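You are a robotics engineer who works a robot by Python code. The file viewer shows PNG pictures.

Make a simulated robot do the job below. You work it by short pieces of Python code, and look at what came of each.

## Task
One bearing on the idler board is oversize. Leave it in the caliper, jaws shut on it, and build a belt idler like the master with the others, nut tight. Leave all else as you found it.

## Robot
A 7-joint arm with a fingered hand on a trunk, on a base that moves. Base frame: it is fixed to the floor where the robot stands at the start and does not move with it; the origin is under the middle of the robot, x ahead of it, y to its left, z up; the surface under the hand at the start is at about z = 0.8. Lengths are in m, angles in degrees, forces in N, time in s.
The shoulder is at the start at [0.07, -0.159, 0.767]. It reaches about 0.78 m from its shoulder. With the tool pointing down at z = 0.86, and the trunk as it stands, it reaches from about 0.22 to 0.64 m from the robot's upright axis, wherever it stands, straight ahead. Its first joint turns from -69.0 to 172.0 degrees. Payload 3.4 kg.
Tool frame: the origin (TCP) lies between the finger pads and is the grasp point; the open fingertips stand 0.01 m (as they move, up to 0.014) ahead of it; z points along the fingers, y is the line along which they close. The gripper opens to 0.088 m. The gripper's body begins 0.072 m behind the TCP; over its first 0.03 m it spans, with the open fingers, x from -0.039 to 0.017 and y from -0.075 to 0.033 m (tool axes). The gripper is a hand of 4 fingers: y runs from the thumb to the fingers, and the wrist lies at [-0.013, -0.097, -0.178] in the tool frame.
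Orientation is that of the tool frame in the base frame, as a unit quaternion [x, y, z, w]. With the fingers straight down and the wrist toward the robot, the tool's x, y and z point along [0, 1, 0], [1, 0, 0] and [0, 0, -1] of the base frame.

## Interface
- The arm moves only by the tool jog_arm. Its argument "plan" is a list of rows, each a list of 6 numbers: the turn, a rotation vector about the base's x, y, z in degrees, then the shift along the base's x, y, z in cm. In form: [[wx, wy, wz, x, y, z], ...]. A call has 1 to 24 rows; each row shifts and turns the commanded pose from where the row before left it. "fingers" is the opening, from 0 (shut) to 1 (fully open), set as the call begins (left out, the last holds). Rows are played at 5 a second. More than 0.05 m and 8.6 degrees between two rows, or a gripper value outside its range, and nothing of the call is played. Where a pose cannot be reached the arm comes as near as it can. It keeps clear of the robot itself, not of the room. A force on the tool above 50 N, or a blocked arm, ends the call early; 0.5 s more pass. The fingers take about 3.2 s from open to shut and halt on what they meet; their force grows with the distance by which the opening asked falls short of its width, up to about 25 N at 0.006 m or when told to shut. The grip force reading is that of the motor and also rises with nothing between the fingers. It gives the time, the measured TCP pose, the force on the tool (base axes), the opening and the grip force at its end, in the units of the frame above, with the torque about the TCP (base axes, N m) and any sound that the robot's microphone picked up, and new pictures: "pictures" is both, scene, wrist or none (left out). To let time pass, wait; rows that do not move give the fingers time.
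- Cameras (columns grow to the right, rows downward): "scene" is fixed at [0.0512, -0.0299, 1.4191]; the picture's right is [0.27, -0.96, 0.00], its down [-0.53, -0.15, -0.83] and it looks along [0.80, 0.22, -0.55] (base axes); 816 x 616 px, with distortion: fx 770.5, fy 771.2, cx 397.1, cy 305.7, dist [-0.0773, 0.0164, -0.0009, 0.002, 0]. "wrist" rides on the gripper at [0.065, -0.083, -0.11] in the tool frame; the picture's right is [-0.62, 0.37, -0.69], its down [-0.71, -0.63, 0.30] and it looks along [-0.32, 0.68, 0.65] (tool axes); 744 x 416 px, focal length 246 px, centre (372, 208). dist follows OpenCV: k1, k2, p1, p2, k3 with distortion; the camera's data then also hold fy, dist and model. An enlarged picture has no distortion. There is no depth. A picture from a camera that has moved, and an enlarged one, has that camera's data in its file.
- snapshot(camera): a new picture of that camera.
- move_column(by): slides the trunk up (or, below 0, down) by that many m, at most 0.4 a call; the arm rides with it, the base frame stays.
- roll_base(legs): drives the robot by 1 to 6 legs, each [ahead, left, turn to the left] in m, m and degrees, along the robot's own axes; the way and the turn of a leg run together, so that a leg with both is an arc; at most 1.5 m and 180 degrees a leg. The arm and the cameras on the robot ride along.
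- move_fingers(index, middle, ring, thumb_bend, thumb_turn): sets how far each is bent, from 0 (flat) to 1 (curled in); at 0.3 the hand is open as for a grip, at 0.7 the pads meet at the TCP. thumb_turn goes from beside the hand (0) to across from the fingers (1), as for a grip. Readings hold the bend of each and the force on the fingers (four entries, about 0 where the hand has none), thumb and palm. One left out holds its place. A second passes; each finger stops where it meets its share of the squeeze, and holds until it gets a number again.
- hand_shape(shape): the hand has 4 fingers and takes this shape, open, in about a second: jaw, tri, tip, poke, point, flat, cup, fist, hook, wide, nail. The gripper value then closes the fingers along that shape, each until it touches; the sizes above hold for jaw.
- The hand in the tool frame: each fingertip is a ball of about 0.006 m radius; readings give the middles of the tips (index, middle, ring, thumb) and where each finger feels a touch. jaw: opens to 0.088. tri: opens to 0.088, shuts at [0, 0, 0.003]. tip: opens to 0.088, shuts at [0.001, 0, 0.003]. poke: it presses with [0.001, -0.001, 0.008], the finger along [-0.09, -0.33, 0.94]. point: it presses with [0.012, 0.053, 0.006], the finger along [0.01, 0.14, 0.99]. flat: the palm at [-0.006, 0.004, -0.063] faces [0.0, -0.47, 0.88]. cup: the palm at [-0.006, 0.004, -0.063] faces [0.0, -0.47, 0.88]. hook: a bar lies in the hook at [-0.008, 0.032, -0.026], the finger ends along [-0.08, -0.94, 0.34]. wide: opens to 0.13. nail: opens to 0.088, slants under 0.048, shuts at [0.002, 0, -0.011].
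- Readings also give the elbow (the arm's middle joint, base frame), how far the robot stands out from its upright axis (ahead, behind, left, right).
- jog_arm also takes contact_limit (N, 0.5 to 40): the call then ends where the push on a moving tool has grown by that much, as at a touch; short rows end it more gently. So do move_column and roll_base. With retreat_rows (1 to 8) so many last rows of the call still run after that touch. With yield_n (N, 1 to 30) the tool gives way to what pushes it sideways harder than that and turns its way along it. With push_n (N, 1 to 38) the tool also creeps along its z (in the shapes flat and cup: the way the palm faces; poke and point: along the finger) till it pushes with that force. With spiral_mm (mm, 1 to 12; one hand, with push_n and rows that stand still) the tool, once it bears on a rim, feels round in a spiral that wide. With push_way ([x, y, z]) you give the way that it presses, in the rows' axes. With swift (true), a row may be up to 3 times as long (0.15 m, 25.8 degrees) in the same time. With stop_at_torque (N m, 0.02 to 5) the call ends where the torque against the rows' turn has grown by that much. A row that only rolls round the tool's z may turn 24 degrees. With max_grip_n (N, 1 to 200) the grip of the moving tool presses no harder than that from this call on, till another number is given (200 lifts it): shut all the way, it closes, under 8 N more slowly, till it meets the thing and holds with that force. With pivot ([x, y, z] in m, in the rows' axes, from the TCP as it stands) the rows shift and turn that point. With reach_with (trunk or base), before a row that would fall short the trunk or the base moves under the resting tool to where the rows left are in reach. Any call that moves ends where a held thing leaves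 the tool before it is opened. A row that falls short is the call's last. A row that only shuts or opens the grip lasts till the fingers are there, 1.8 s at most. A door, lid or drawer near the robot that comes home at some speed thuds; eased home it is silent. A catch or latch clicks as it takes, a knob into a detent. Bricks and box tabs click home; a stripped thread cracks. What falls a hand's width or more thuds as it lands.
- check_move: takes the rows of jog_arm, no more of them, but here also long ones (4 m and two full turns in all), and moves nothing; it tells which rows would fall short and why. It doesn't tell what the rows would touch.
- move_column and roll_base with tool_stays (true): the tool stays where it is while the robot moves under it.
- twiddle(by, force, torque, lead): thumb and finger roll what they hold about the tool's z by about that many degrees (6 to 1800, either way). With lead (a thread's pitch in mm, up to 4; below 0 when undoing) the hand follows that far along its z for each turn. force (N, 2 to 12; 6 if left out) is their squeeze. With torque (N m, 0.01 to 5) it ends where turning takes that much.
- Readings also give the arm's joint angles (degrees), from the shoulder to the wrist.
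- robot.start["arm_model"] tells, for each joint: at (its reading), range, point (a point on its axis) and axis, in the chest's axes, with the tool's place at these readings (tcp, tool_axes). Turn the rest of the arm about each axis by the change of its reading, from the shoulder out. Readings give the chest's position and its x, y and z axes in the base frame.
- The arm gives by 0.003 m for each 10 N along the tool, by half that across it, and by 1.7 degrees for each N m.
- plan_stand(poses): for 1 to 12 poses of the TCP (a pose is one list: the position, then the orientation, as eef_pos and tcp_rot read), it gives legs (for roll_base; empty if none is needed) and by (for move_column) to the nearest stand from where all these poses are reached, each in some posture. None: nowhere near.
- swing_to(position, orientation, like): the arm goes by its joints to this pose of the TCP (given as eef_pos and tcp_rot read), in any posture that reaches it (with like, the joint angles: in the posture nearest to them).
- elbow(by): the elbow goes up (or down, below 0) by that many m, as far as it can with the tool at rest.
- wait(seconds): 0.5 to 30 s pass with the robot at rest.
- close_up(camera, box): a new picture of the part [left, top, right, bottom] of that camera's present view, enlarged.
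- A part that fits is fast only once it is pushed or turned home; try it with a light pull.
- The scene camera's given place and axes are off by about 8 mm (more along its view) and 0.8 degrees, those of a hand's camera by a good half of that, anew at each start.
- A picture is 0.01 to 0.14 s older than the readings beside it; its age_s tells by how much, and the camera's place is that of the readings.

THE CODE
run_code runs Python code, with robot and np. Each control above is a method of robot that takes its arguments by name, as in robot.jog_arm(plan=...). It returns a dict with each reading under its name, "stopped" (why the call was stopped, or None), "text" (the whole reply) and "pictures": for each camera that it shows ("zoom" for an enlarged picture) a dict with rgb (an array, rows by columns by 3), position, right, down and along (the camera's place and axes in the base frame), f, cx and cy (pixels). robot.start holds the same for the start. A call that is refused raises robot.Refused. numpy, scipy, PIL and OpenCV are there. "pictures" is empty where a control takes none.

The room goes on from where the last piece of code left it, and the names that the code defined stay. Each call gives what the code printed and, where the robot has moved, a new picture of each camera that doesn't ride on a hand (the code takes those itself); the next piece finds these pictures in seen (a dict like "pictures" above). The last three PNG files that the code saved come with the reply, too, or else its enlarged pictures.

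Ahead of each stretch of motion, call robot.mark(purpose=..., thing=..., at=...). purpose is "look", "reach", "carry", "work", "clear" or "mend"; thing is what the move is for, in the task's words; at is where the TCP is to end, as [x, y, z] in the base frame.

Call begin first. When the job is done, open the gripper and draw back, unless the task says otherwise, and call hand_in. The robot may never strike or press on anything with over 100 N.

Request:
begin()

```text
The code runs in /workdir/runs/start0.
clock: 0.0
eef_pos: [0.534, -0.1245, 1.0052]
tcp_rot: [0.707, 0.707, 0.001, 0.0]
wrist_force: [0.2, 0.5, 0.1]
moment: [0.02, 0.01, -0.01]
finger_gap: 0.0876
grasp_force: 0.1
shape: jaw
bend: [0.3, 0.3, 0.3, 0.3, 0.97]
finger forces: [0.0, 0.0, 0.1, 0.0, 0.1, 0.0]
fingertips: [[0.0052, 0.0487, 0.0023], [-0.0091, 0.0505, 0.0026], [-0.0235, 0.0509, -0.0003], [0.0, -0.0498, 0.0018]]
joint angles: [159.2, -6.1, -9.9, 40.7, 11.7, -82.2, -1.8]
elbow: [0.1941, -0.135, 1.0188]
trunk travel left (down, up): [-0.389, 0.451]
robot x, y, heading: [0.0005, 0.0024, 0.1]
stands out: [0.598, 0.225, 0.221, 0.222]
chest position: [-0.0005, -0.0008, 0.7661]
chest axes: [[1.0, 0.0, -0.0005], [0.0, 1.0, 0.0007], [0.0005, -0.0007, 1.0]]
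at 0 s; pictures: scene
```

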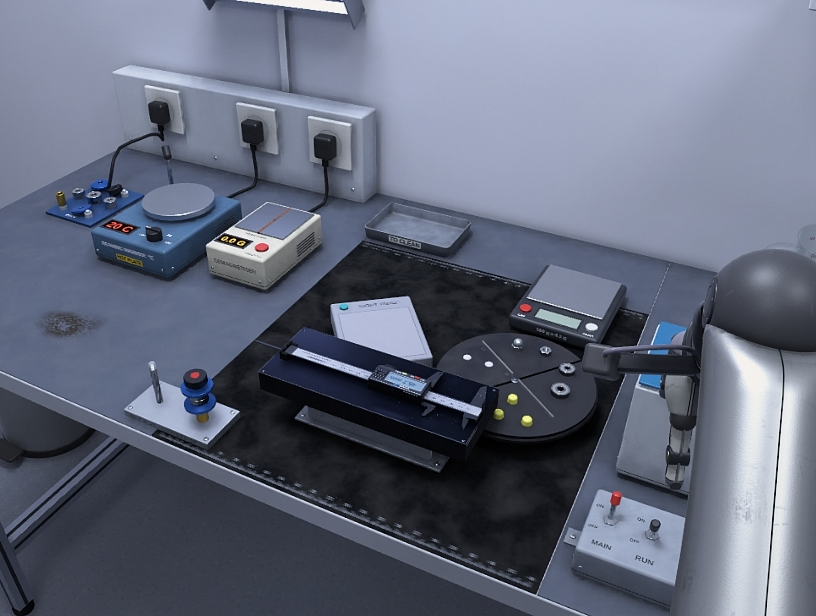

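```python
from PIL import Image
import json
print({k:(v if k!='pictures' else list(v)) for k,v in robot.start.items()})
s=robot.start['pictures']['scene']
print({k:v for k,v in s.items() if k!='rgb'})
def save(p,name):
    Image.fromarray(np.asarray(p['rgb']).astype('uint8')).save(name)
a=robot.close_up(camera='scene',box=[30,155,166,257]); print(a['text'])
b=robot.close_up(camera='scene',box=[110,345,250,455])
c=robot.close_up(camera='scene',box=[250,300,520,490])
print({k:(v if k!='rgb' else v.shape) for k,v in a['pictures']['zoom'].items()})
```

```text
{'stopped': None, 'text': 'clock: 0.0\neef_pos: [0.534, -0.1245, 1.0052]\ntcp_rot: [0.707, 0.707, 0.001, 0.0]\nwrist_force: [0.2, 0.5, 0.1]\nmoment: [0.02, 0.01, -0.01]\nfinger_gap: 0.0876\ngrasp_force: 0.1\nshape: jaw\nbend: [0.3, 0.3, 0.3, 0.3, 0.97]\nfinger forces: [0.0, 0.0, 0.1, 0.0, 0.1, 0.0]\nfingertips: [[0.0052, 0.0487, 0.0023], [-0.0091, 0.0505, 0.0026], [-0.0235, 0.0509, -0.0003], [0.0, -0.0498, 0.0018]]\njoint angles: [159.2, -6.1, -9.9, 40.7, 11.7, -82.2, -1.8]\nelbow: [0.1941, -0.135, 1.0188]\ntrunk travel left (down, up): [-0.389, 0.451]\nrobot x, y, heading: [0.0005, 0.0024, 0.1]\nstands out: [0.598, 0.225, 0.221, 0.222]\nchest position: [-0.0005, -0.0008, 0.7661]\nchest axes: [[1.0, 0.0, -0.0005], [0.0, 1.0, 0.0007], [0.0005, -0.0007, 1.0]]', 'clock': 0.0, 'eef_pos': [0.534, -0.1245, 1.0052], 'tcp_rot': [0.707, 0.707, 0.001, 0.0], 'wrist_force': [0.2, 0.5, 0.1], 'moment': [0.02, 0.01, -0.01], 'finger_gap': 0.0876, 'grasp_force': 0.1, 'shape': 'jaw', 'bend': [0.3, 0.3, 0.3, 0.3, 0.97], 'finger forces': [0.0, 0.0, 0.1, 0.0, 0.1, 0.0], 'fingertips': [[0.0052, 0.0487, 0.0023], [-0.0091, 0.0505, 0.0026], [-0.0235, 0.0509, -0.0003], [0.0, -0.0498, 0.0018]], 'joint angles': [159.2, -6.1, -9.9, 40.7, 11.7, -82.2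, -1.8], 'elbow': [0.1941, -0.135, 1.0188], 'trunk travel left (down, up)': [-0.389, 0.451], 'robot x, y, heading': [0.0005, 0.0024, 0.1], 'stands out': [0.598, 0.225, 0.221, 0.222], 'chest position': [-0.0005, -0.0008, 0.7661], 'chest axes': [[1.0, 0.0, -0.0005], [0.0, 1.0, 0.0007], [0.0005, -0.0007, 1.0]], 'pictures': ['scene', 'wrist'], 'arm_model': {'at': [159.19, -6.05, -9.86, 40.73, 11.71, -82.16, -1.8], 'range': [[-66.0, 170.0], [-23.0, 147.0], [-147.0, 147.0], [2.0, 144.0], [-164.0, 164.0], [-115.0, 115.0], [-172.0, 172.0]], 'point': [[0.0696, -0.0916, 0.0004], [0.0696, -0.1582, 0.0004], [0.0992, -0.1493, 0.0784], [0.1948, -0.1334, 0.251], [0.2629, -0.1306, 0.3211], [0.4363, -0.1368, 0.418], [0.4695, -0.1367, 0.3741]], 'axis': [[0.0, -1.0, 0.0007], [0.935, -0.0003, -0.3548], [0.3528, 0.1061, 0.9297], [0.1232, 0.9796, -0.1586], [0.8726, -0.0308, 0.4875], [-0.0247, -0.9995, -0.019], [0.6024, 0.0002, -0.7982]], 'slides': [False, False, False, False, False, False, False], 'tcp': [0.5333, -0.1241, 0.2402], 'tool_axes': [[-0.0004, 1.0, 0.0], [1.0, 0.0004, 0.0007], [0.0007, 0.0, -1.0]]}}
{'position': array([ 0.0512, -0.0299,  1.4191]), 'right': array([ 0.2701, -0.9628,  0.    ]), 'down': array([-0.5342, -0.1499, -0.8319]), 'along': array([ 0.801 ,  0.2247, -0.5549]), 'f': 770.5, 'cx': 397.1, 'cy': 305.7, 'fy': 771.2, 'dist': array([-0.0773,  0.0164, -0.0009,  0.002 ,  0.    ]), 'model': 'radial', 'age_s': 0.037}
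5.73 times; it has an f, cx and cy of its own
{'position': array([ 0.0512, -0.0299,  1.4191]), 'right': array([ 0.2701, -0.9628,  0.    ]), 'down': array([-0.5342, -0.1499, -0.8319]), 'along': array([ 0.801 ,  0.2247, -0.5549]), 'f': 4412.4, 'cx': 2151.5, 'cy': 886.3, 'age_s': 0.037, 'rgb': (612, 816, 3)}
at 0 s; pictures: 002_zoom.png, 003_zoom.png, 004_zoom.png
```

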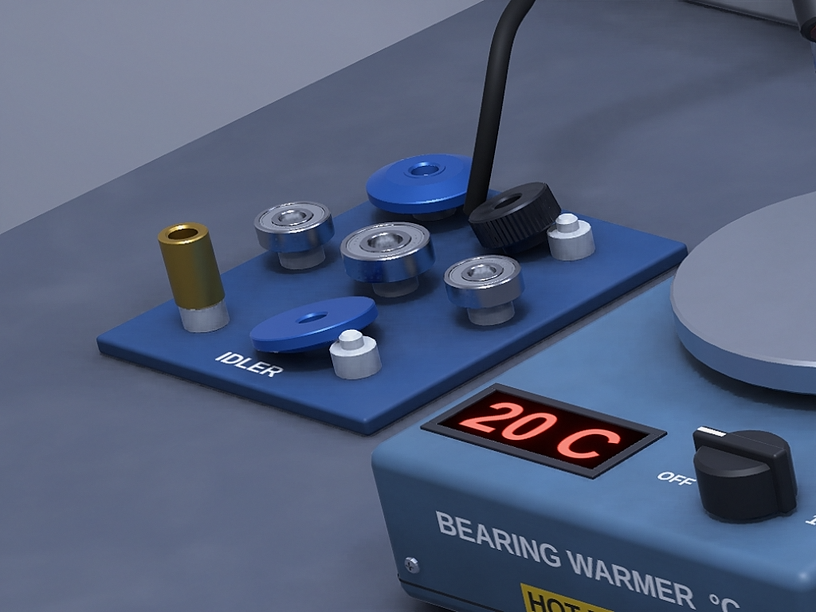

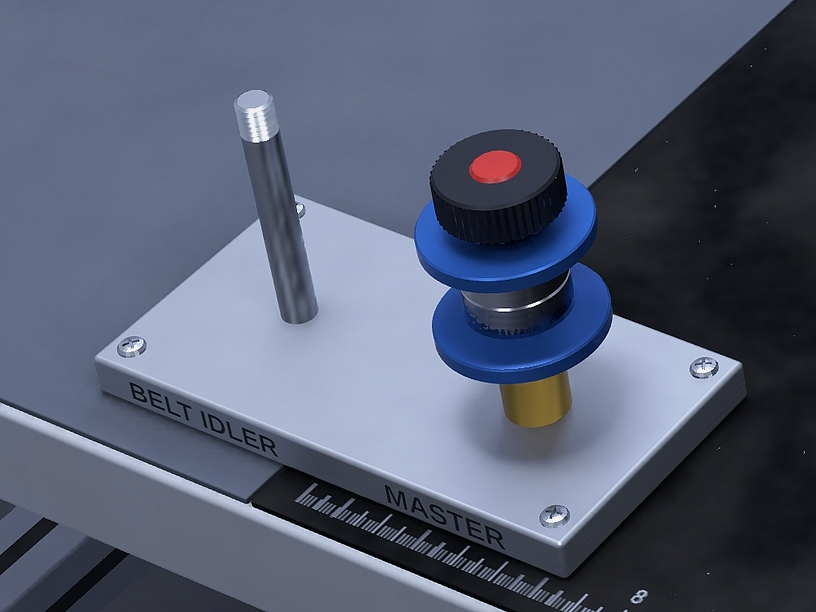

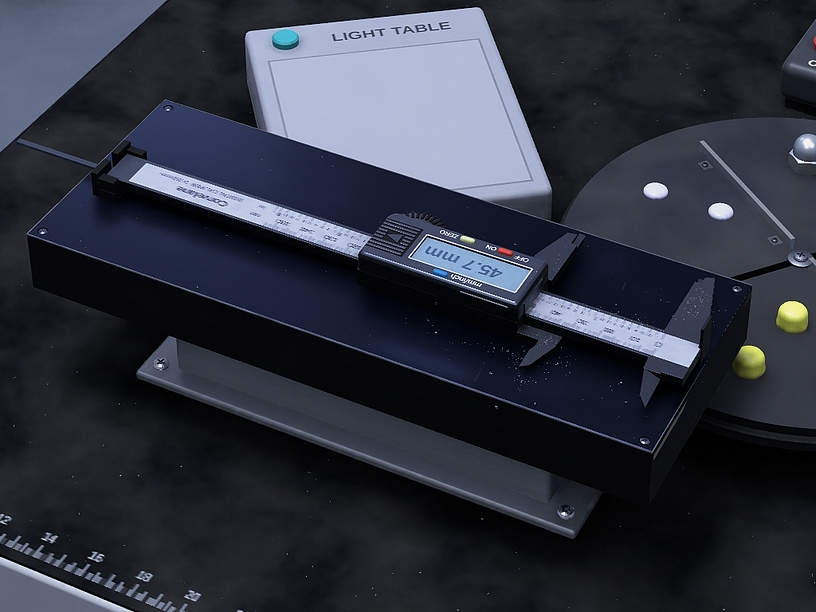

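```python
a=robot.close_up(camera='scene',box=[60,110,230,240]); print(a['text'])
b=robot.close_up(camera='scene',box=[360,345,510,455])
save(robot.start['pictures']['wrist'],'w0.png')
save(a['pictures']['zoom'],'a.png');save(b['pictures']['zoom'],'b.png')
print({k:v for k,v in robot.start['pictures']['wrist'].items() if k!='rgb'})
```

```text
4.58 times; it has an f, cx and cy of its own
{'position': array([ 0.4511, -0.0599,  1.1165]), 'right': array([ 0.3679, -0.6223,  0.691 ]), 'down': array([-0.6303, -0.7132, -0.3067]), 'along': array([ 0.6837, -0.3227, -0.6545]), 'f': 245.6, 'cx': 372.0, 'cy': 208.0, 'age_s': 0.042}
at 0 s; pictures: w0.png, a.png, b.png
```

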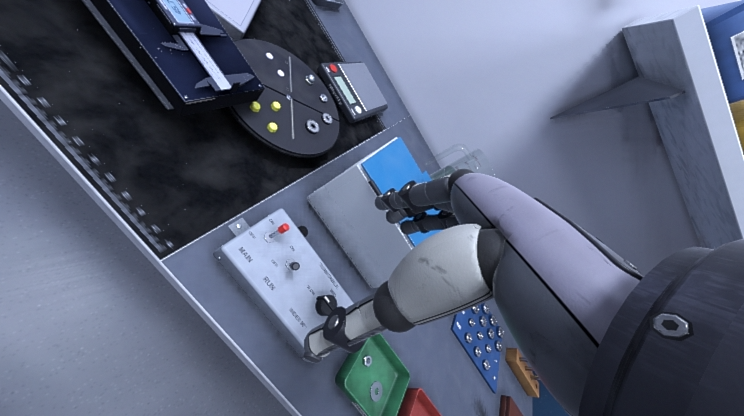

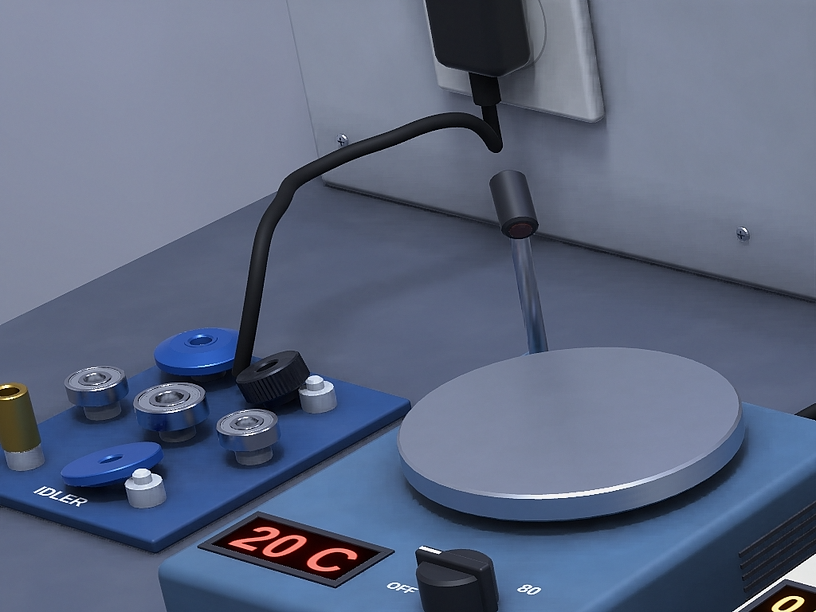

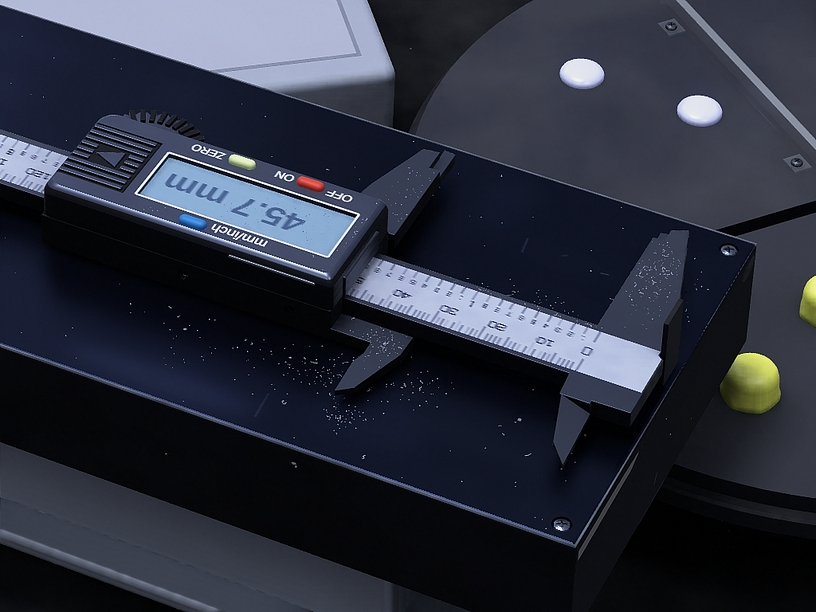

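```python
import cv2
from scipy.spatial.transform import Rotation as R
np.set_printoptions(precision=4,suppress=True,linewidth=160)
def ray(p,u,v):
    fy=p.get('fy',p['f'])
    if 'dist' in p and p['dist'] is not None:
        K=np.array([[p['f'],0,p['cx']],[0,fy,p['cy']],[0,0,1]])
        x,y=cv2.undistortPoints(np.array([[[u,v]]],float),K,np.array(p['dist']))[0,0]
    else:
        x,y=(u-p['cx'])/p['f'],(v-p['cy'])/fy
    d=np.array(p['along'])+x*np.array(p['right'])+y*np.array(p['down'])
    return np.array(p['position']),d/np.linalg.norm(d)
def onz(p,u,v,z):
    o,d=ray(p,u,v); return o+d*(z-o[2])/d[2]
def proj(p,X):
    X=np.atleast_2d(X)-np.array(p['position'])
    c=np.stack([X@p['right'],X@p['down'],X@p['along']],1)
    fy=p.get('fy',p['f'])
    if 'dist' in p and p['dist'] is not None:
        K=np.array([[p['f'],0,p['cx']],[0,fy,p['cy']],[0,0,1]])
        return cv2.projectPoints(c,np.zeros(3),np.zeros(3),K,np.array(p['dist']))[0][:,0]
    return np.stack([p['f']*c[:,0]/c[:,2]+p['cx'],fy*c[:,1]/c[:,2]+p['cy']],1)
def tri(obs):
    A=np.zeros((3,3));b=np.zeros(3);rs=[]
    for p,u,v in obs:
        o,d=ray(p,u,v);M=np.eye(3)-np.outer(d,d);A+=M;b+=M@o;rs.append((o,M))
    X=np.linalg.solve(A,b)
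    return X,[float(np.linalg.norm(M@(X-o))) for o,M in rs]
def zoom(cam,box):
    return robot.close_up(camera=cam,box=[int(x) for x in box])['pictures']['zoom']
S0=robot.start['pictures']['scene']
Z0b=zoom('scene',[30,155,166,257]);Z0m=zoom('scene',[110,345,250,455]);Z0c=zoom('scene',[250,300,520,490]);Z0j=zoom('scene',[360,345,510,455])
print('board corners',[onz(Z0b,u,v,0.806) for u,v in [(98,341),(368,424),(688,243)]])
for n,(u,v,z) in dict(spacer_peg=(205,325,.806),b1=(304,260,.806),b2=(395,288,.806),b3=(492,315,.806),peg_f=(357,368,.806),peg_n=(573,251,.806)).items(): print(n,onz(Z0b,u,v,z))
print('master plate',[onz(Z0m,u,v,0.812) for u,v in [(95,358),(562,548),(745,364),(298,195)]])
print('shaft base',onz(Z0m,300,314,.812),'master base',onz(Z0m,538,408,.812))
print('table edge',[onz(S0,u,v,0.8) for u,v in [(0,372),(300,497),(540,595),(0,207),(110,152),(380,195),(715,270)]])
print('cal foot',[onz(Z0c,u,v,0.804) for u,v in [(137,375),(574,532)]])
for z in (.84,.86,.88): print(z,'cal top',[onz(Z0c,u,v,z) for u,v in [(28,235),(653,453),(752,286),(165,99)]])
```

```text
board corners [array([1.0565, 0.9076, 0.806 ]), array([1.0314, 0.7953, 0.806 ]), array([1.1672, 0.7702, 0.806 ])]
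spacer_peg [1.0749 0.8828 0.806 ]
b1 [1.1231 0.8812 0.806 ]
b2 [1.1134 0.8414 0.806 ]
b3 [1.1049 0.8012 0.806 ]
peg_f [1.0622 0.8202 0.806 ]
peg_n [1.1521 0.8024 0.806 ]
master plate [array([0.6243, 0.4702, 0.812 ]), array([0.5988, 0.3458, 0.812 ]), array([0.6605, 0.3341, 0.812 ]), array([0.6856, 0.4567, 0.812 ])]
shaft base [0.6492 0.435  0.812 ] master base [0.6357 0.3705 0.812 ]
table edge [array([0.6534, 0.6795, 0.8   ]), array([0.5652, 0.2214, 0.8   ]), array([ 0.512 , -0.0391,  0.8   ]), array([1.0617, 1.015 , 0.8   ]), array([1.3426, 0.9618, 0.8   ]), array([1.291 , 0.3508, 0.8   ]), array([ 1.1771, -0.2336,  0.8   ])]
cal foot [array([0.675, 0.271, 0.804]), array([0.6393, 0.0866, 0.804 ])]
0.84 cal top [array([0.7039, 0.3265, 0.84  ]), array([0.6498, 0.0614, 0.84  ]), array([0.7507, 0.0426, 0.84  ]), array([0.8067, 0.3084, 0.84  ])]
0.86 cal top [array([0.6813, 0.3142, 0.86  ]), array([0.6292, 0.0583, 0.86  ]), array([0.7265, 0.0401, 0.86  ]), array([0.7806, 0.2967, 0.86  ])]
0.88 cal top [array([0.6588, 0.3019, 0.88  ]), array([0.6085, 0.0551, 0.88  ]), array([0.7023, 0.0376, 0.88  ]), array([0.7545, 0.285 , 0.88  ])]
at 0 s; pictures: 008_zoom.png, 009_zoom.png, 010_zoom.png
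```

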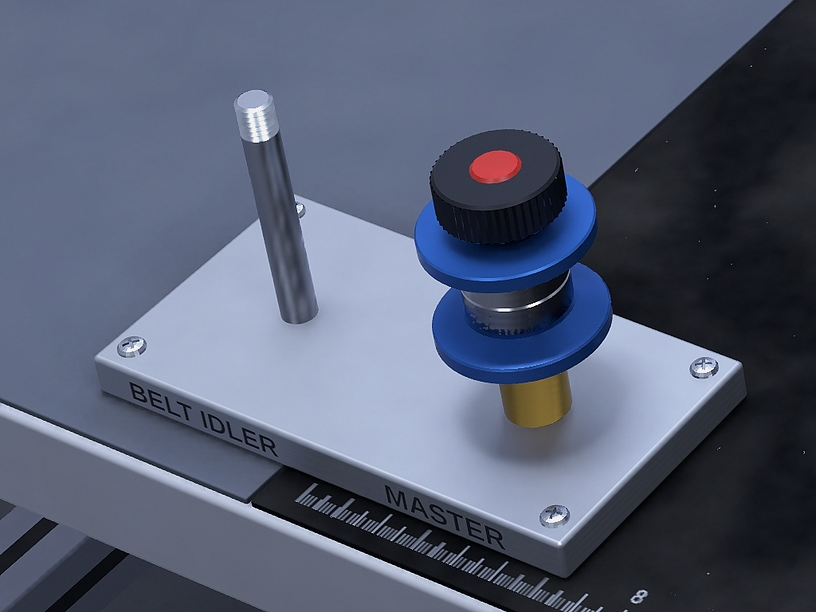

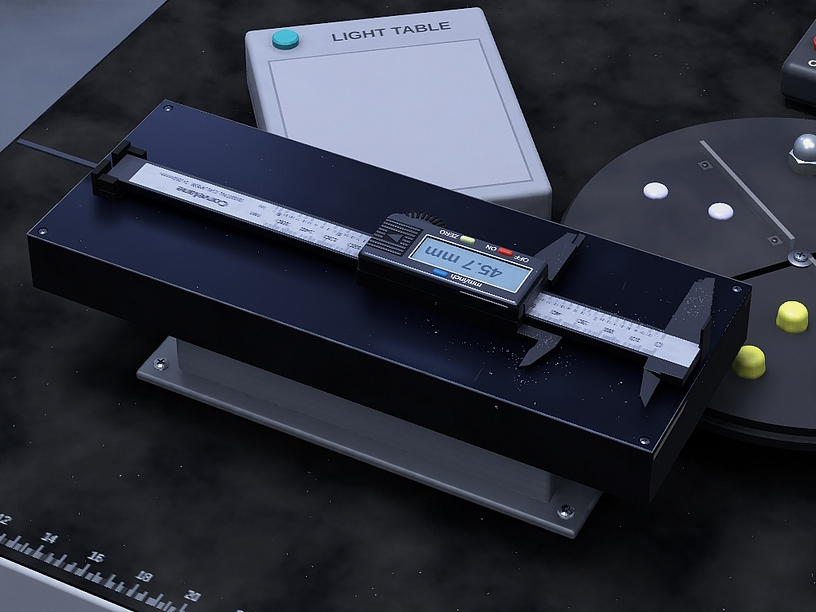

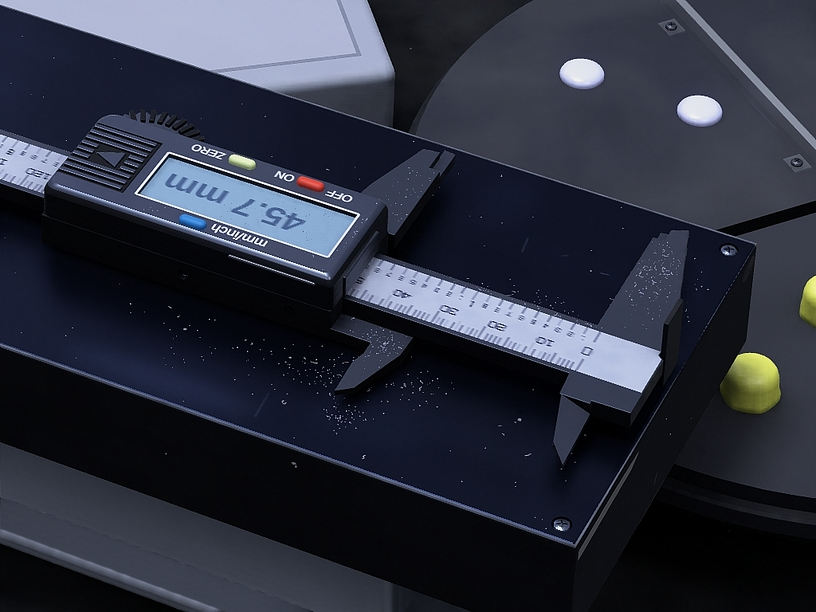

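```python
th=np.radians(-11.2); TA=np.array([np.cos(th),np.sin(th),0]); TL=np.array([-np.sin(th),np.cos(th),0])
def tf(X): return np.array([np.dot(X,TA),np.dot(X,TL),X[2]])
print('leg',tf(onz(S0,25,612,0.0)),'bin',tf(onz(S0,50,456,0.0)),tf(onz(S0,8,462,0.02)))
AM=robot.start['arm_model']
q0=np.array(AM['at']);PT=np.array(AM['point']);AX=np.array(AM['axis']);AX/=np.linalg.norm(AX,axis=1)[:,None];RG=np.array(AM['range'])
T0p=np.array(AM['tcp']);T0R=np.array(AM['tool_axes']).T
def fk(q,full=False):
    Rm=np.eye(3);t=np.zeros(3);pts=[];axs=[]
    for i in range(7):
        pts.append(Rm@PT[i]+t);axs.append(Rm@AX[i])
        Ri=R.from_rotvec(AX[i]*np.radians(q[i]-q0[i])).as_matrix()
        t=t+Rm@(PT[i]-Ri@PT[i]);Rm=Rm@Ri
    if full: return Rm@T0p+t,Rm@T0R,np.array(pts),np.array(axs)
    return Rm@T0p+t,Rm@T0R
def ik(p,Rt,qs=None,it=80,margin=3):
    q=np.array(q0 if qs is None else qs,float)
    for k in range(it):
        x,Rm,pts,axs=fk(q,True)
        e=np.r_[p-x,0.3*R.from_matrix(Rt@Rm.T).as_rotvec()]
        if np.linalg.norm(e)<2e-4: break
        J=np.vstack([np.cross(axs,x-pts).T,0.3*axs.T])
        act=np.ones(7)
        for _ in range(3):
            Ja=J*act
            dq=np.degrees(Ja.T@np.linalg.solve(Ja@Ja.T+1e-4*np.eye(6),e))
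            bad=((q<=RG[:,0]+margin+1e-6)&(dq<0))|((q>=RG[:,1]-margin-1e-6)&(dq>0))
            if not bad.any(): break
            act[bad]=0
        dq*=min(1,15/max(np.abs(dq).max(),1e-9))
        q=np.clip(q+dq,RG[:,0]+margin,RG[:,1]-margin)
    return q,np.linalg.norm(e)
RD=np.array([[0,1,0],[1,0,0],[0,0,-1.]]).T
def Rz(a): return R.from_euler('z',a,degrees=True).as_matrix()
def down(yaw): return Rz(yaw)@RD
# reach map in chest frame
for dz in (0.06,-0.05,-0.15,-0.25):
    out=[]
    for b in (-60,-30,0,20,40):
        ok=[]
        qs=None
        for r in np.arange(0.45,0.8,0.01):
            p=np.array([0.07+r*np.cos(np.radians(b)),-0.159+r*np.sin(np.radians(b)),dz])
            q,e=ik(p,down(b),qs)
            if e<1e-3: ok.append(r);qs=q
        out.append((b,round(max(ok),2) if ok else None))
    print(dz,out)
```

```text
leg [0.5512 1.1184 0.    ] bin [0.9134 1.4315 0.    ] [0.8337 1.4918 0.02  ]
0.06 [(-60, np.float64(0.62)), (-30, np.float64(0.62)), (0, np.float64(0.62)), (20, np.float64(0.62)), (40, np.float64(0.61))]
-0.05 [(-60, np.float64(0.65)), (-30, np.float64(0.65)), (0, np.float64(0.65)), (20, np.float64(0.65)), (40, np.float64(0.64))]
-0.15 [(-60, np.float64(0.67)), (-30, np.float64(0.67)), (0, np.float64(0.67)), (20, np.float64(0.67)), (40, np.float64(0.65))]
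-0.25 [(-60, np.float64(0.66)), (-30, np.float64(0.66)), (0, np.float64(0.66)), (20, np.float64(0.66)), (40, np.float64(0.65))]
at 0 s; pictures: none, as the robot has not moved
```

```python
def leg_to(cur,xy,hd):
    d=np.array([xy[0]-cur[0],xy[1]-cur[1],0]);dth=hd-cur[2]
    v=Rz(-cur[2]-dth/2)@d
    h=np.radians(dth)/2
    k=1 if abs(h)<1e-6 else h/np.sin(h)
    return [float(v[0]*k),float(v[1]*k),float(dth)]
tg=0.25*TA+1.06*TL
leg=leg_to(robot.start['robot x, y, heading'],tg,-8.2);print(leg,tg)
robot.mark(purpose='reach',thing='oversize bearing on the idler board',at=[1.113,0.841,0.82])
r=robot.roll_base(legs=[leg]);print(r['text'])
S1=r['pictures']['scene'];print({k:v for k,v in S1.items() if k!='rgb'})
```

```text
[0.3799942962762454, 1.0191017958272228, -8.299999999999999] [0.4511 0.9913 0.    ]
clock: 5.6
eef_pos: [0.958, 0.7787, 1.0066]
tcp_rot: [0.754, 0.657, 0.001, -0.001]
wrist_force: [0.4, 0.0, 0.4]
moment: [0.04, 0.02, -0.04]
finger_gap: 0.0877
grasp_force: 0.1
shape: jaw
bend: [0.3, 0.3, 0.3, 0.3, 0.97]
finger forces: [0.0, 0.1, 0.0, 0.1, 0.1, 0.0]
fingertips: [[0.0052, 0.0487, 0.0023], [-0.0091, 0.0505, 0.0026], [-0.0235, 0.0509, -0.0003], [0.0, -0.0498, 0.0018]]
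joint angles: [159.2, -6.0, -9.9, 40.8, 11.7, -82.1, -1.8]
elbow: [0.6223, 0.816, 1.0158]
trunk travel left (down, up): [-0.389, 0.451]
robot x, y, heading: [0.4473, 0.9779, -7.9]
stands out: [0.598, 0.242, 0.255, 0.254]
chest position: [0.4475, 0.9746, 0.7665]
chest axes: [[0.9904, -0.1379, -0.0005], [0.1379, 0.9904, 0.0009], [0.0003, -0.001, 1.0]]
{'position': array([ 0.0512, -0.0299,  1.4191]), 'right': array([ 0.2701, -0.9628,  0.    ]), 'down': array([-0.5342, -0.1499, -0.8319]), 'along': array([ 0.801 ,  0.2247, -0.5549]), 'f': 770.5, 'cx': 397.1, 'cy': 305.7, 'fy': 771.2, 'dist': array([-0.0773,  0.0164, -0.0009,  0.002 ,  0.    ]), 'model': 'radial', 'age_s': 0.02}
at 6 s; pictures: scene
```

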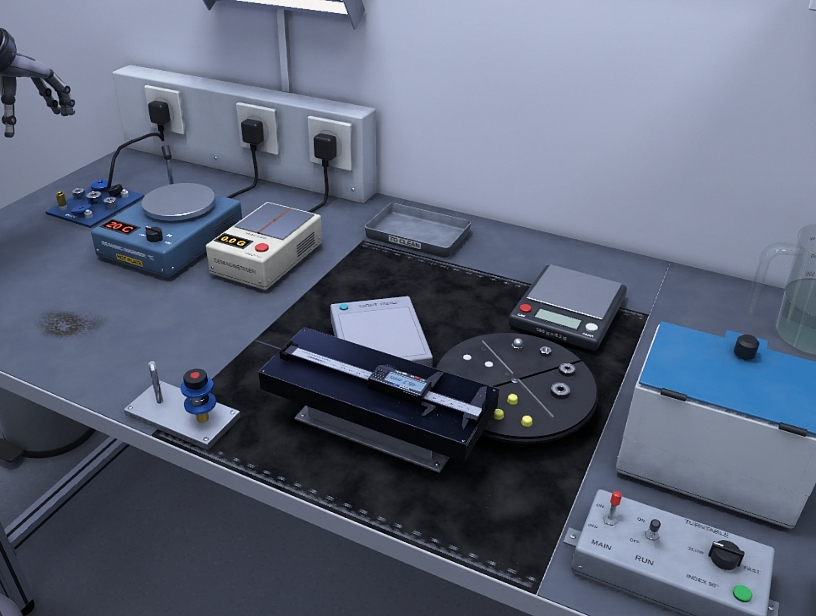

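```python
last=r
def pose(r): return np.array(r['eef_pos']),R.from_quat(r['tcp_rot']).as_matrix()
def snap(cam): return robot.snapshot(camera=cam)['pictures'][cam]
def zat(cam,X,w,p=None):
    p=p or (S0 if cam=='scene' else snap('wrist'))
    u,v=proj(p,X)[0];H,W=p['rgb'].shape[:2];h=w*H/W
    l=np.clip(u-w/2,0,W-w);t=np.clip(v-h/2,0,H-h)
    return zoom(cam,[round(l),round(t),round(l+w),round(t+h)])
rr=robot.snapshot(camera='wrist');print(rr['text'])
W1=rr['pictures']['wrist'];save(W1,'a.png')
print({k:v for k,v in W1.items() if k!='rgb'})
Z1b=zat('wrist',[1.113,0.841,0.82],160,W1);save(Z1b,'b.png')
Z1h=zoom('scene',[0,50,136,152]);save(Z1h,'c.png')
P1=pose(r);R1=r
```

```text
taken
{'position': array([0.8851, 0.8549, 1.1159]), 'right': array([ 0.2791, -0.6667,  0.6911]), 'down': array([-0.7231, -0.6195, -0.3055]), 'along': array([ 0.6318, -0.4144, -0.655 ]), 'f': 245.6, 'cx': 372.0, 'cy': 208.0, 'age_s': 0.024}
at 6 s; pictures: a.png, b.png, c.png
```

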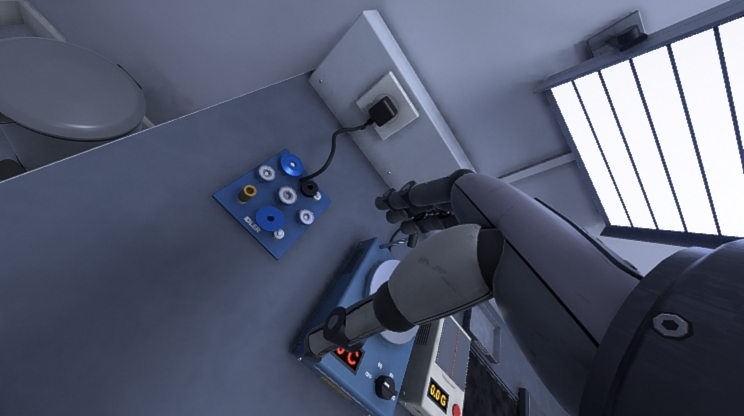

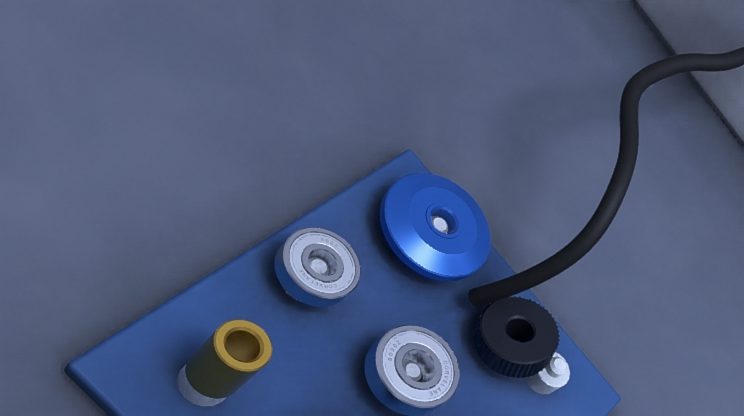

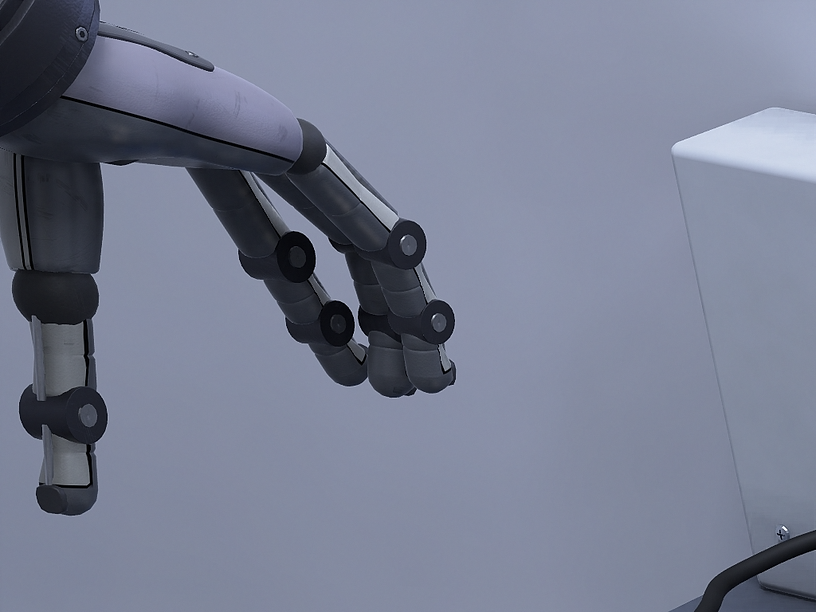

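```python
Z1b=zoom('wrist',[165,143,385,266]);save(Z1b,'a.png')
Z1c=zoom('wrist',[215,178,339,248]);save(Z1c,'b.png')
Z1d=zoom('wrist',[235,145,359,215]);save(Z1d,'c.png')
```

```text
at 6 s; pictures: a.png, b.png, c.png
```

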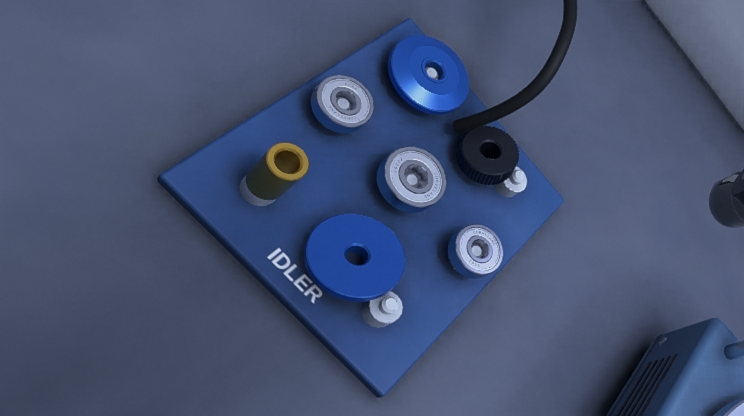

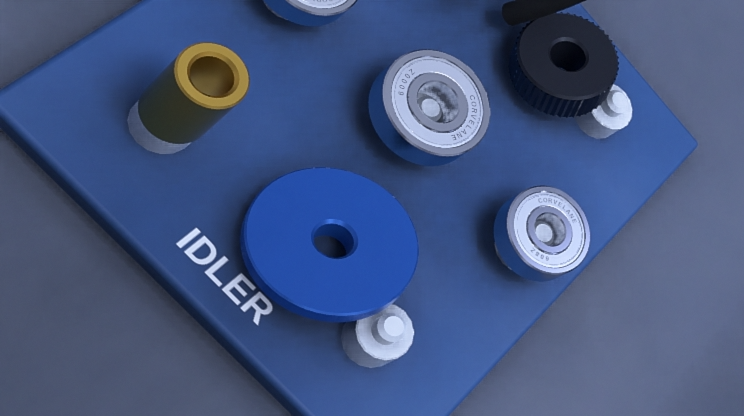

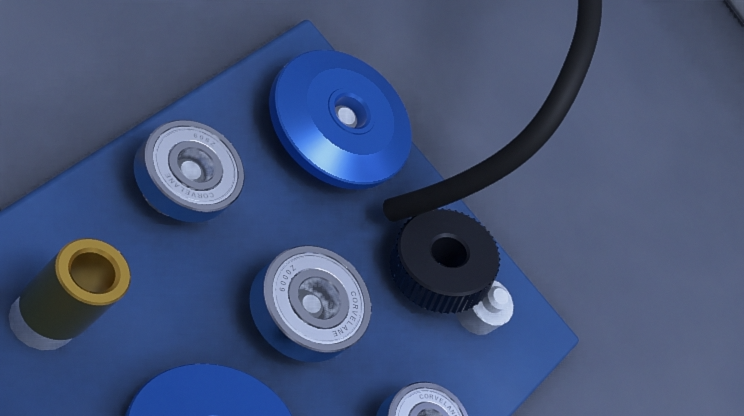

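```python
C={'FL':[(Z0b,98,341),(Z1b,159,179)],'FR':[(Z0b,368,424),(Z1b,381,396)],'BR':[(Z0b,688,243),(Z1b,564,200)],
'spacer':[(Z0b,183,233),(Z1c,212,76)],'b1':[(Z0b,293,215),(Z1d,194,165)],'b2':[(Z0b,385,240),(Z1c,436,103)],'b3':[(Z0b,482,271),(Z1c,549,230)],
'pegf':[(Z0b,351,334),(Z1c,391,326)],'pegn':[(Z0b,567,217),(Z1c,618,101)],'fl2':[(Z0b,425,168),(Z1d,350,111)],'fl1':[(Z0b,312,318),(Z1c,335,238)],'nut':[(Z0b,507,201),(Z1c,568,54)]}
for k,o in C.items():
    X,e=tri(o);print(k,X,np.round(e,4),tf(X))
# fingertips in both cameras
p,Rt=P1
tips=np.array(R1['fingertips'])@Rt.T+p
print(proj(Z1h,tips));print(proj(W1,tips))
Z1f=zoom('wrist',[340,170,464,240]);Z1t=zoom('wrist',[270,300,394,370])
def mark_pts(p,Xs,name,rad=None):
    im=np.ascontiguousarray(p['rgb']).astype('uint8').copy()
    for X in np.atleast_2d(Xs):
        u,v=proj(p,X)[0]
        cv2.drawMarker(im,(int(round(u)),int(round(v))),(255,0,0),cv2.MARKER_CROSS,9,1)
        if rad:
            d=X-p['position'];d/=np.linalg.norm(d);e1=np.cross(d,[0,0,1.]);e1/=np.linalg.norm(e1);e2=np.cross(d,e1)
            t=np.linspace(0,2*np.pi,40);pp=proj(p,X+rad*(np.outer(np.cos(t),e1)+np.outer(np.sin(t),e2)))
            cv2.polylines(im,[np.round(pp*16).astype(np.int32)],True,(0,255,0),1,cv2.LINE_AA,4)
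    Image.fromarray(im).save(name)
mark_pts(Z1h,tips,'a.png',.006);mark_pts(Z1f,tips,'b.png',.006);mark_pts(Z1t,tips,'c.png',.006)
```

```text
FL [1.0122 0.8674 0.8324] [0.0009 0.0009] [0.8244 1.0475 0.8324]
FR [0.9962 0.7682 0.8261] [0.0022 0.0022] [0.828  0.9471 0.8261]
BR [1.1205 0.7411 0.8265] [0.0051 0.0051] [0.9553 0.9447 0.8265]
spacer [1.0288 0.8433 0.8616] [0.0022 0.0022] [0.8454 1.027  0.8616]
b1 [1.0715 0.841  0.8473] [0.0036 0.0036] [0.8877 1.0331 0.8473]
b2 [1.0655 0.8054 0.8461] [0.0037 0.0037] [0.8888 0.9971 0.8461]
b3 [1.0598 0.7693 0.8431] [0.0037 0.0037] [0.8902 0.9605 0.8431]
pegf [1.0201 0.7868 0.8403] [0.0026 0.0026] [0.8479 0.9699 0.8403]
pegn [1.1035 0.7695 0.8398] [0.0047 0.0047] [0.933  0.9692 0.8398]
fl2 [1.1119 0.8233 0.8458] [0.0047 0.0047] [0.9308 1.0235 0.8458]
fl1 [1.0287 0.8057 0.8392] [0.0021 0.0021] [0.8526 0.9901 0.8392]
nut [1.1005 0.7871 0.8445] [0.0044 0.0044] [0.9266 0.9859 0.8445]
[[394.8066 427.9611]
 [440.6274 434.4548]
 [480.5167 431.2763]
 [124.8811 554.1782]]
[[383.713  200.0762]
 [395.4912 212.2717]
 [409.3403 223.9305]
 [321.4884 334.3306]]
at 6 s; pictures: a.png, b.png, c.png
```

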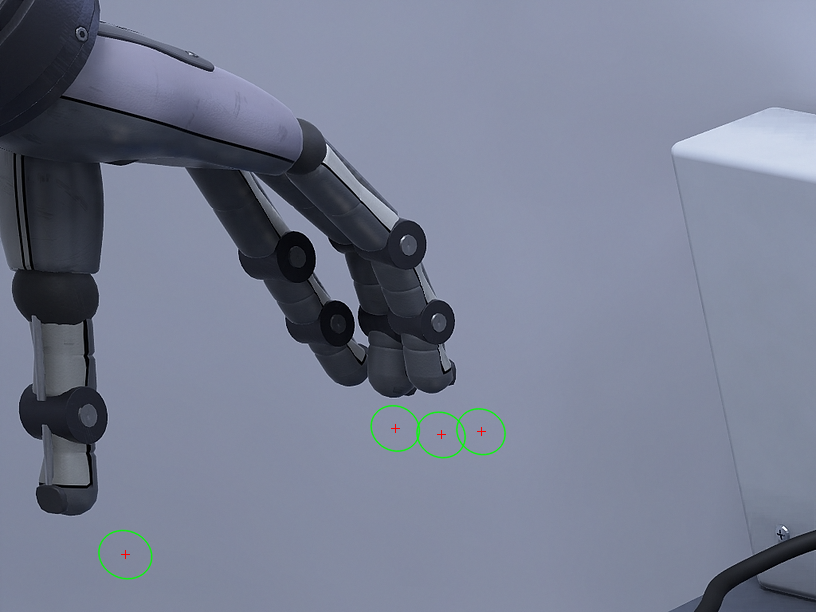

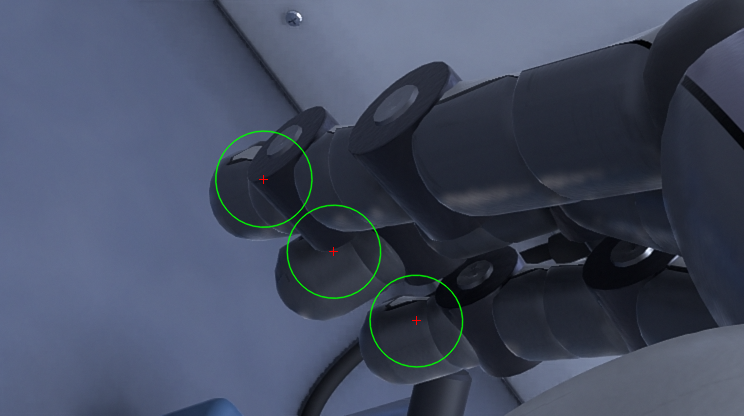

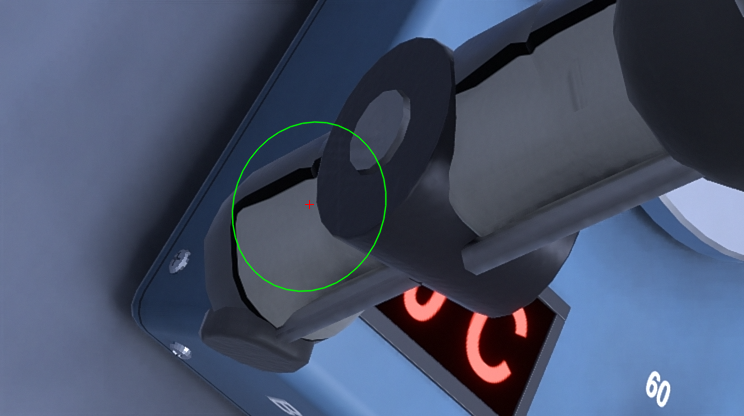

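```python
import time
def mosaic(cam,n=3):
    p=snap(cam);H,W=p['rgb'].shape[:2]
    f=p['f']*n;cx=W*n/2;cy=H*n/2
    out=np.zeros((H*n,W*n,3),np.uint8)
    w=W//n;h=int(round(w*H/W))
    ys=np.linspace(0,H-h,n if h*n>=H else n+1).round().astype(int)
    for t in ys:
        for l in np.linspace(0,W-w,n).round().astype(int):
            z=zoom(cam,[l,t,l+w,t+h]);s=f/z['f']
            M=np.array([[s,0,cx-s*z['cx']],[0,s,cy-s*z['cy']]])
            im=cv2.warpAffine(np.asarray(z['rgb']).astype('uint8'),M,(W*n,H*n),flags=cv2.INTER_LINEAR,borderMode=cv2.BORDER_REPLICATE)
            m=cv2.warpAffine(np.ones(z['rgb'].shape[:2],np.float32),M,(W*n,H*n))>0.01
            out[m]=im[m]
    q={k:p[k] for k in ('position','right','down','along')};q.update(f=f,cx=cx,cy=cy,rgb=out)
    return q
t=time.time();M1=mosaic('wrist',3);print(time.time()-t)
def crop(p,l,t,w,h,s=1.0):
    l,t,w,h=[int(round(x)) for x in (l,t,w,h)]
    M=np.array([[s,0,-l*s],[0,s,-t*s]],float)
    q=dict(p);q['rgb']=cv2.warpAffine(np.asarray(p['rgb']).astype('uint8'),M,(int(w*s),int(h*s)),flags=cv2.INTER_CUBIC)
    q['f']=p['f']*s;q['cx']=(p['cx']-l)*s;q['cy']=(p['cy']-t)*s
    return q
Z1s=zoom('wrist',[290,0,490,112]);Z1w=zoom('wrist',[280,304,480,416]);Z0s=zoom('scene',[70,55,330,295])
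save(Z1s,'a.png');save(Z1w,'b.png');save(Z0s,'c.png')
for z in (Z1s,Z1w,Z1c,Z1d): print(z['f'],z['cx'],z['cy'],z['rgb'].shape)
```

```text
5.912838697433472
912.3 305.1 772.6 (416, 744, 3)
912.3 342.3 -356.6 (416, 744, 3)
1459.7 936.6 178.3 (416, 744, 3)
1459.7 817.7 374.4 (416, 744, 3)
at 6 s; pictures: a.png, b.png, c.png
```

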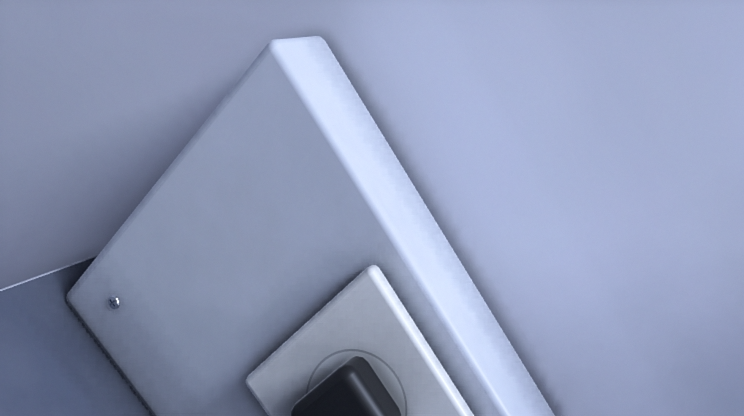

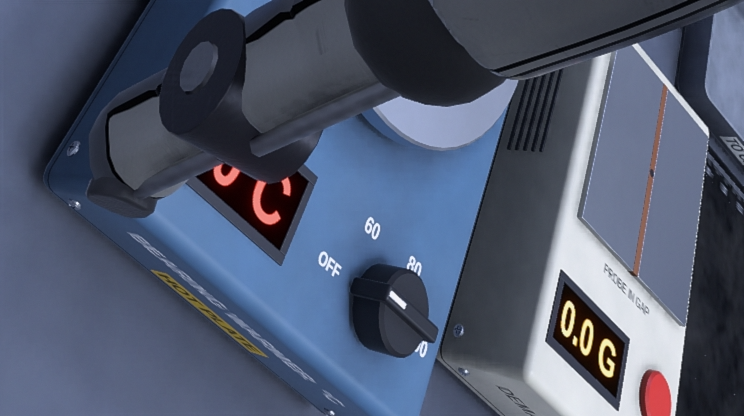

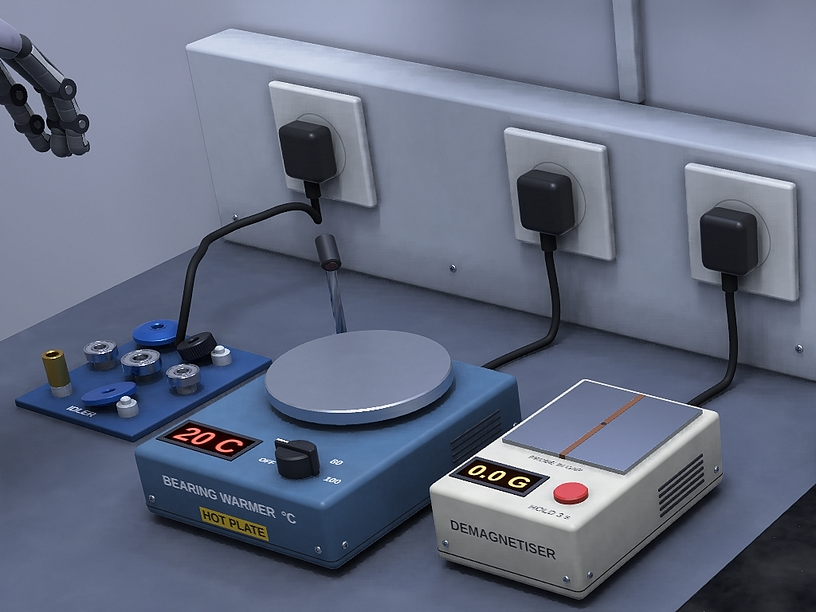

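```python
from scipy.optimize import least_squares
W0=robot.start['pictures']['wrist']
C.update({'ds1':[(Z1s,114,302),(Z0s,235,217)],'dc':[(Z1s,272,44),(Z0s,188,46)],'sk':[(Z1s,372,268),(Z0s,270,84)],'ds2':[(Z1f,294,17),(Z0s,453,268)],
'ws':[(Z1w,74,205),(Z0s,152,498)],'wd1':[(Z1w,281,265),(Z0s,229,462)],'wd2':[(Z1w,318,176),(Z0s,263,441)],'dd':[(Z1w,652,173),(Z0s,604,425)],
'd1':[(Z1w,562,270),(Z0s,474,455)],'d2':[(Z1w,543,339),(Z0s,447,478)],'d3':[(Z1w,630,341),(Z0s,553,474)],
'rt':[(W0,284,228),(S1,616,497)],'bt':[(W0,295,266),(S1,655,524)],'y1':[(W0,255,105),(S1,498,413)],'y2':[(W0,276,105),(S1,512,398)],'y3':[(W0,271,127),(S1,526,420)],
'tc':[(W0,289,97),(S1,514,380)],'sr':[(W0,333,68),(S1,525,308)],'sw':[(W0,358,109),(S1,592,327)],'p1':[(W0,268,55),(S1,467,357)],'p2':[(W0,281,73),(S1,488,364)]})
def camR(p):
    M=np.stack([p['right'],p['down'],p['along']],1);U,_,Vt=np.linalg.svd(M);return U@Vt
def isscene(p): return np.allclose(p['position'],S0['position'])
for Wx,r_ in ((W0,robot.start),(W1,R1)):
    p,Rt=pose(r_);print(Rt.T@(Wx['position']-p));print(Rt.T@camR(Wx))
MP=np.array([0.065,-0.083,-0.110]);MR=R.from_matrix([pose(robot.start)[1].T@camR(W0),P1[1].T@camR(W1)]).mean().as_matrix()
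def toolpose(p):
    Rt=camR(p)@MR.T;return np.array(p['position'])-Rt@MP,Rt
ft=np.array(R1['fingertips'])
HT=[(W1,ft[0],Z1h,342,361),(W1,ft[1],Z1h,392,372),(W1,ft[2],Z1h,429,368),(W1,ft[3],Z1h,70,488),(W1,ft[0],Z1f,258,190),(W1,ft[1],Z1f,325,270),(W1,ft[2],Z1f,410,335),(W1,ft[3],Z1t,283,262)]
CAL={'s':np.zeros(6),'w':np.zeros(6),'v':{}}
def key(p): return tuple(np.round(p['position'],4))
def cal(p,c=None):
    c=c or CAL
    if p.get('cal'): return p
    Rc=camR(p);o=np.array(p['position'])
    d=c['s'] if isscene(p) else c['w']
    o=o+Rc@d[:3];Rc=Rc@R.from_rotvec(d[3:]).as_matrix()
    if key(p) in c['v']:
        e=c['v'][key(p)];o=o+e[:3];Rc=R.from_rotvec(e[3:]).as_matrix()@Rc
    q=dict(p);q.update(position=o,right=Rc[:,0],down=Rc[:,1],along=Rc[:,2],cal=True);return q
LEVEL=[('FL','FR'),('FL','BR'),('pegf','pegn'),('b1','b3'),('wd1','wd2'),('y1','y3'),('y2','y3')]
def ba(verbose=True):
    global PTS
    names=[k for k in C if len(C[k])>1];views=sorted({key(p) for k in names for p,_,_ in C[k] if not isscene(p)}|{key(h[0]) for h in HT})
    X0=np.array([tri([(cal(p),u,v) for p,u,v in C[k]])[0] for k in names])
    def unpack(x):
        c={'s':x[:6],'w':x[6:12],'v':{k:x[12+6*i:18+6*i] for i,k in enumerate(views)}}
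        return c,dict(zip(names,x[12+6*len(views):].reshape(-1,3)))
    def res(x,lab=False):
        c,X=unpack(x);out=[c['s'][:3]/.006,c['s'][3:]/np.radians(.6),c['w'][:3]/.0035,c['w'][3:]/np.radians(.35)];L=['sp','sr','wp','wr']
        for k in views: out+=[c['v'][k][:3]/.0006,c['v'][k][3:]/np.radians(.08)];L+=['vp','vr']
        cache={}
        def cc(p):
            k=key(p)
            if k not in cache: cache[k]=cal(p,c)
            q=dict(p);q.update({n:cache[k][n] for n in ('position','right','down','along')});return q
        for k in names:
            for p,u,v in C[k]:
                sg=0.8 if p['f']<800 else 1.5
                out.append((proj(cc(p),X[k])[0]-[u,v])/sg);L.append(k)
        for w,t,p,u,v in HT:
            o,Rt=toolpose(w);e=c['v'][key(w)];Xw=o+Rt@t;Xw=w['position']+e[:3]+R.from_rotvec(e[3:]).apply(Xw-w['position'])
            out.append((proj(cc(p),Xw)[0]-[u,v])/(3 if isscene(p) else 6));L.append('tip')
        for a,b in LEVEL: out.append([(X[a][2]-X[b][2])/.0005]);L.append('lev')
        return (out,L) if lab else np.concatenate(out)
    x0=np.r_[CAL['s'],CAL['w'],np.concatenate([CAL['v'].get(k,np.zeros(6)) for k in views]),X0.ravel()]
    s=least_squares(res,x0,loss='soft_l1',f_scale=2,x_scale=1e-3,max_nfev=30)
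    c,PTS=unpack(s.x);CAL.update(c)
    sd=np.sqrt(np.diag(np.linalg.inv(s.jac.T@s.jac)))
    print('scene',c['s'][:3]*1e3,np.degrees(c['s'][3:]),'\nwrist',c['w'][:3]*1e3,np.degrees(c['w'][3:]),'sd',sd[6:9]*1e3,np.degrees(sd[9:12]))
    for k in views: print(np.array(k),c['v'][k][:3]*1e3,np.degrees(c['v'][k][3:]))
    o,L=res(s.x,True);print('rms',np.sqrt(np.mean(np.concatenate(o)**2)),[(l,np.round(a,1)) for a,l in zip(o,L) if np.abs(a).max()>2])
ba()
for k in list(C)[:12]: print(k,PTS[k])
```

```text
[ 0.0648 -0.0827 -0.1113]
[[-0.6213 -0.7136 -0.3236]
 [ 0.3688 -0.6307  0.6828]
 [-0.6914  0.3048  0.6551]]
[ 0.0658 -0.0827 -0.1091]
[[-0.6203 -0.7135 -0.3259]
 [ 0.3676 -0.6315  0.6827]
 [-0.6929  0.3036  0.654 ]]
scene [ 2.0787 -3.9012  5.7032] [-0.731   0.3933 -0.4176] 
wrist [ 0.3848 -3.0335  4.2877] [-0.1811  0.0239  0.1912] sd [0.6826 0.9353 0.7934] [0.2563 0.1983 0.1177]
[ 0.4511 -0.0599  1.1165] [-0.0317 -0.032  -0.0383] [-0.0064  0.0072 -0.0059]
[0.8851 0.8549 1.1159] [-0.035   0.0346  0.036 ] [ 0.01   -0.0026 -0.0067]
rms 0.43026260886782614 [('d3', array([-0.9,  2.1]))]
FL [1.0281 0.8688 0.8041]
FR [1.0066 0.7629 0.8039]
BR [1.1354 0.7358 0.8044]
spacer [1.0451 0.843  0.8354]
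b1 [1.0898 0.8409 0.8205]
b2 [1.0813 0.8028 0.8215]
b3 [1.0735 0.7646 0.8205]
pegf [1.0327 0.7827 0.817 ]
pegn [1.1188 0.7652 0.817 ]
fl2 [1.1308 0.8221 0.8203]
fl1 [1.0426 0.8027 0.8148]
nut [1.1167 0.7836 0.8211]
at 6 s; pictures: none, as the robot has not moved
```

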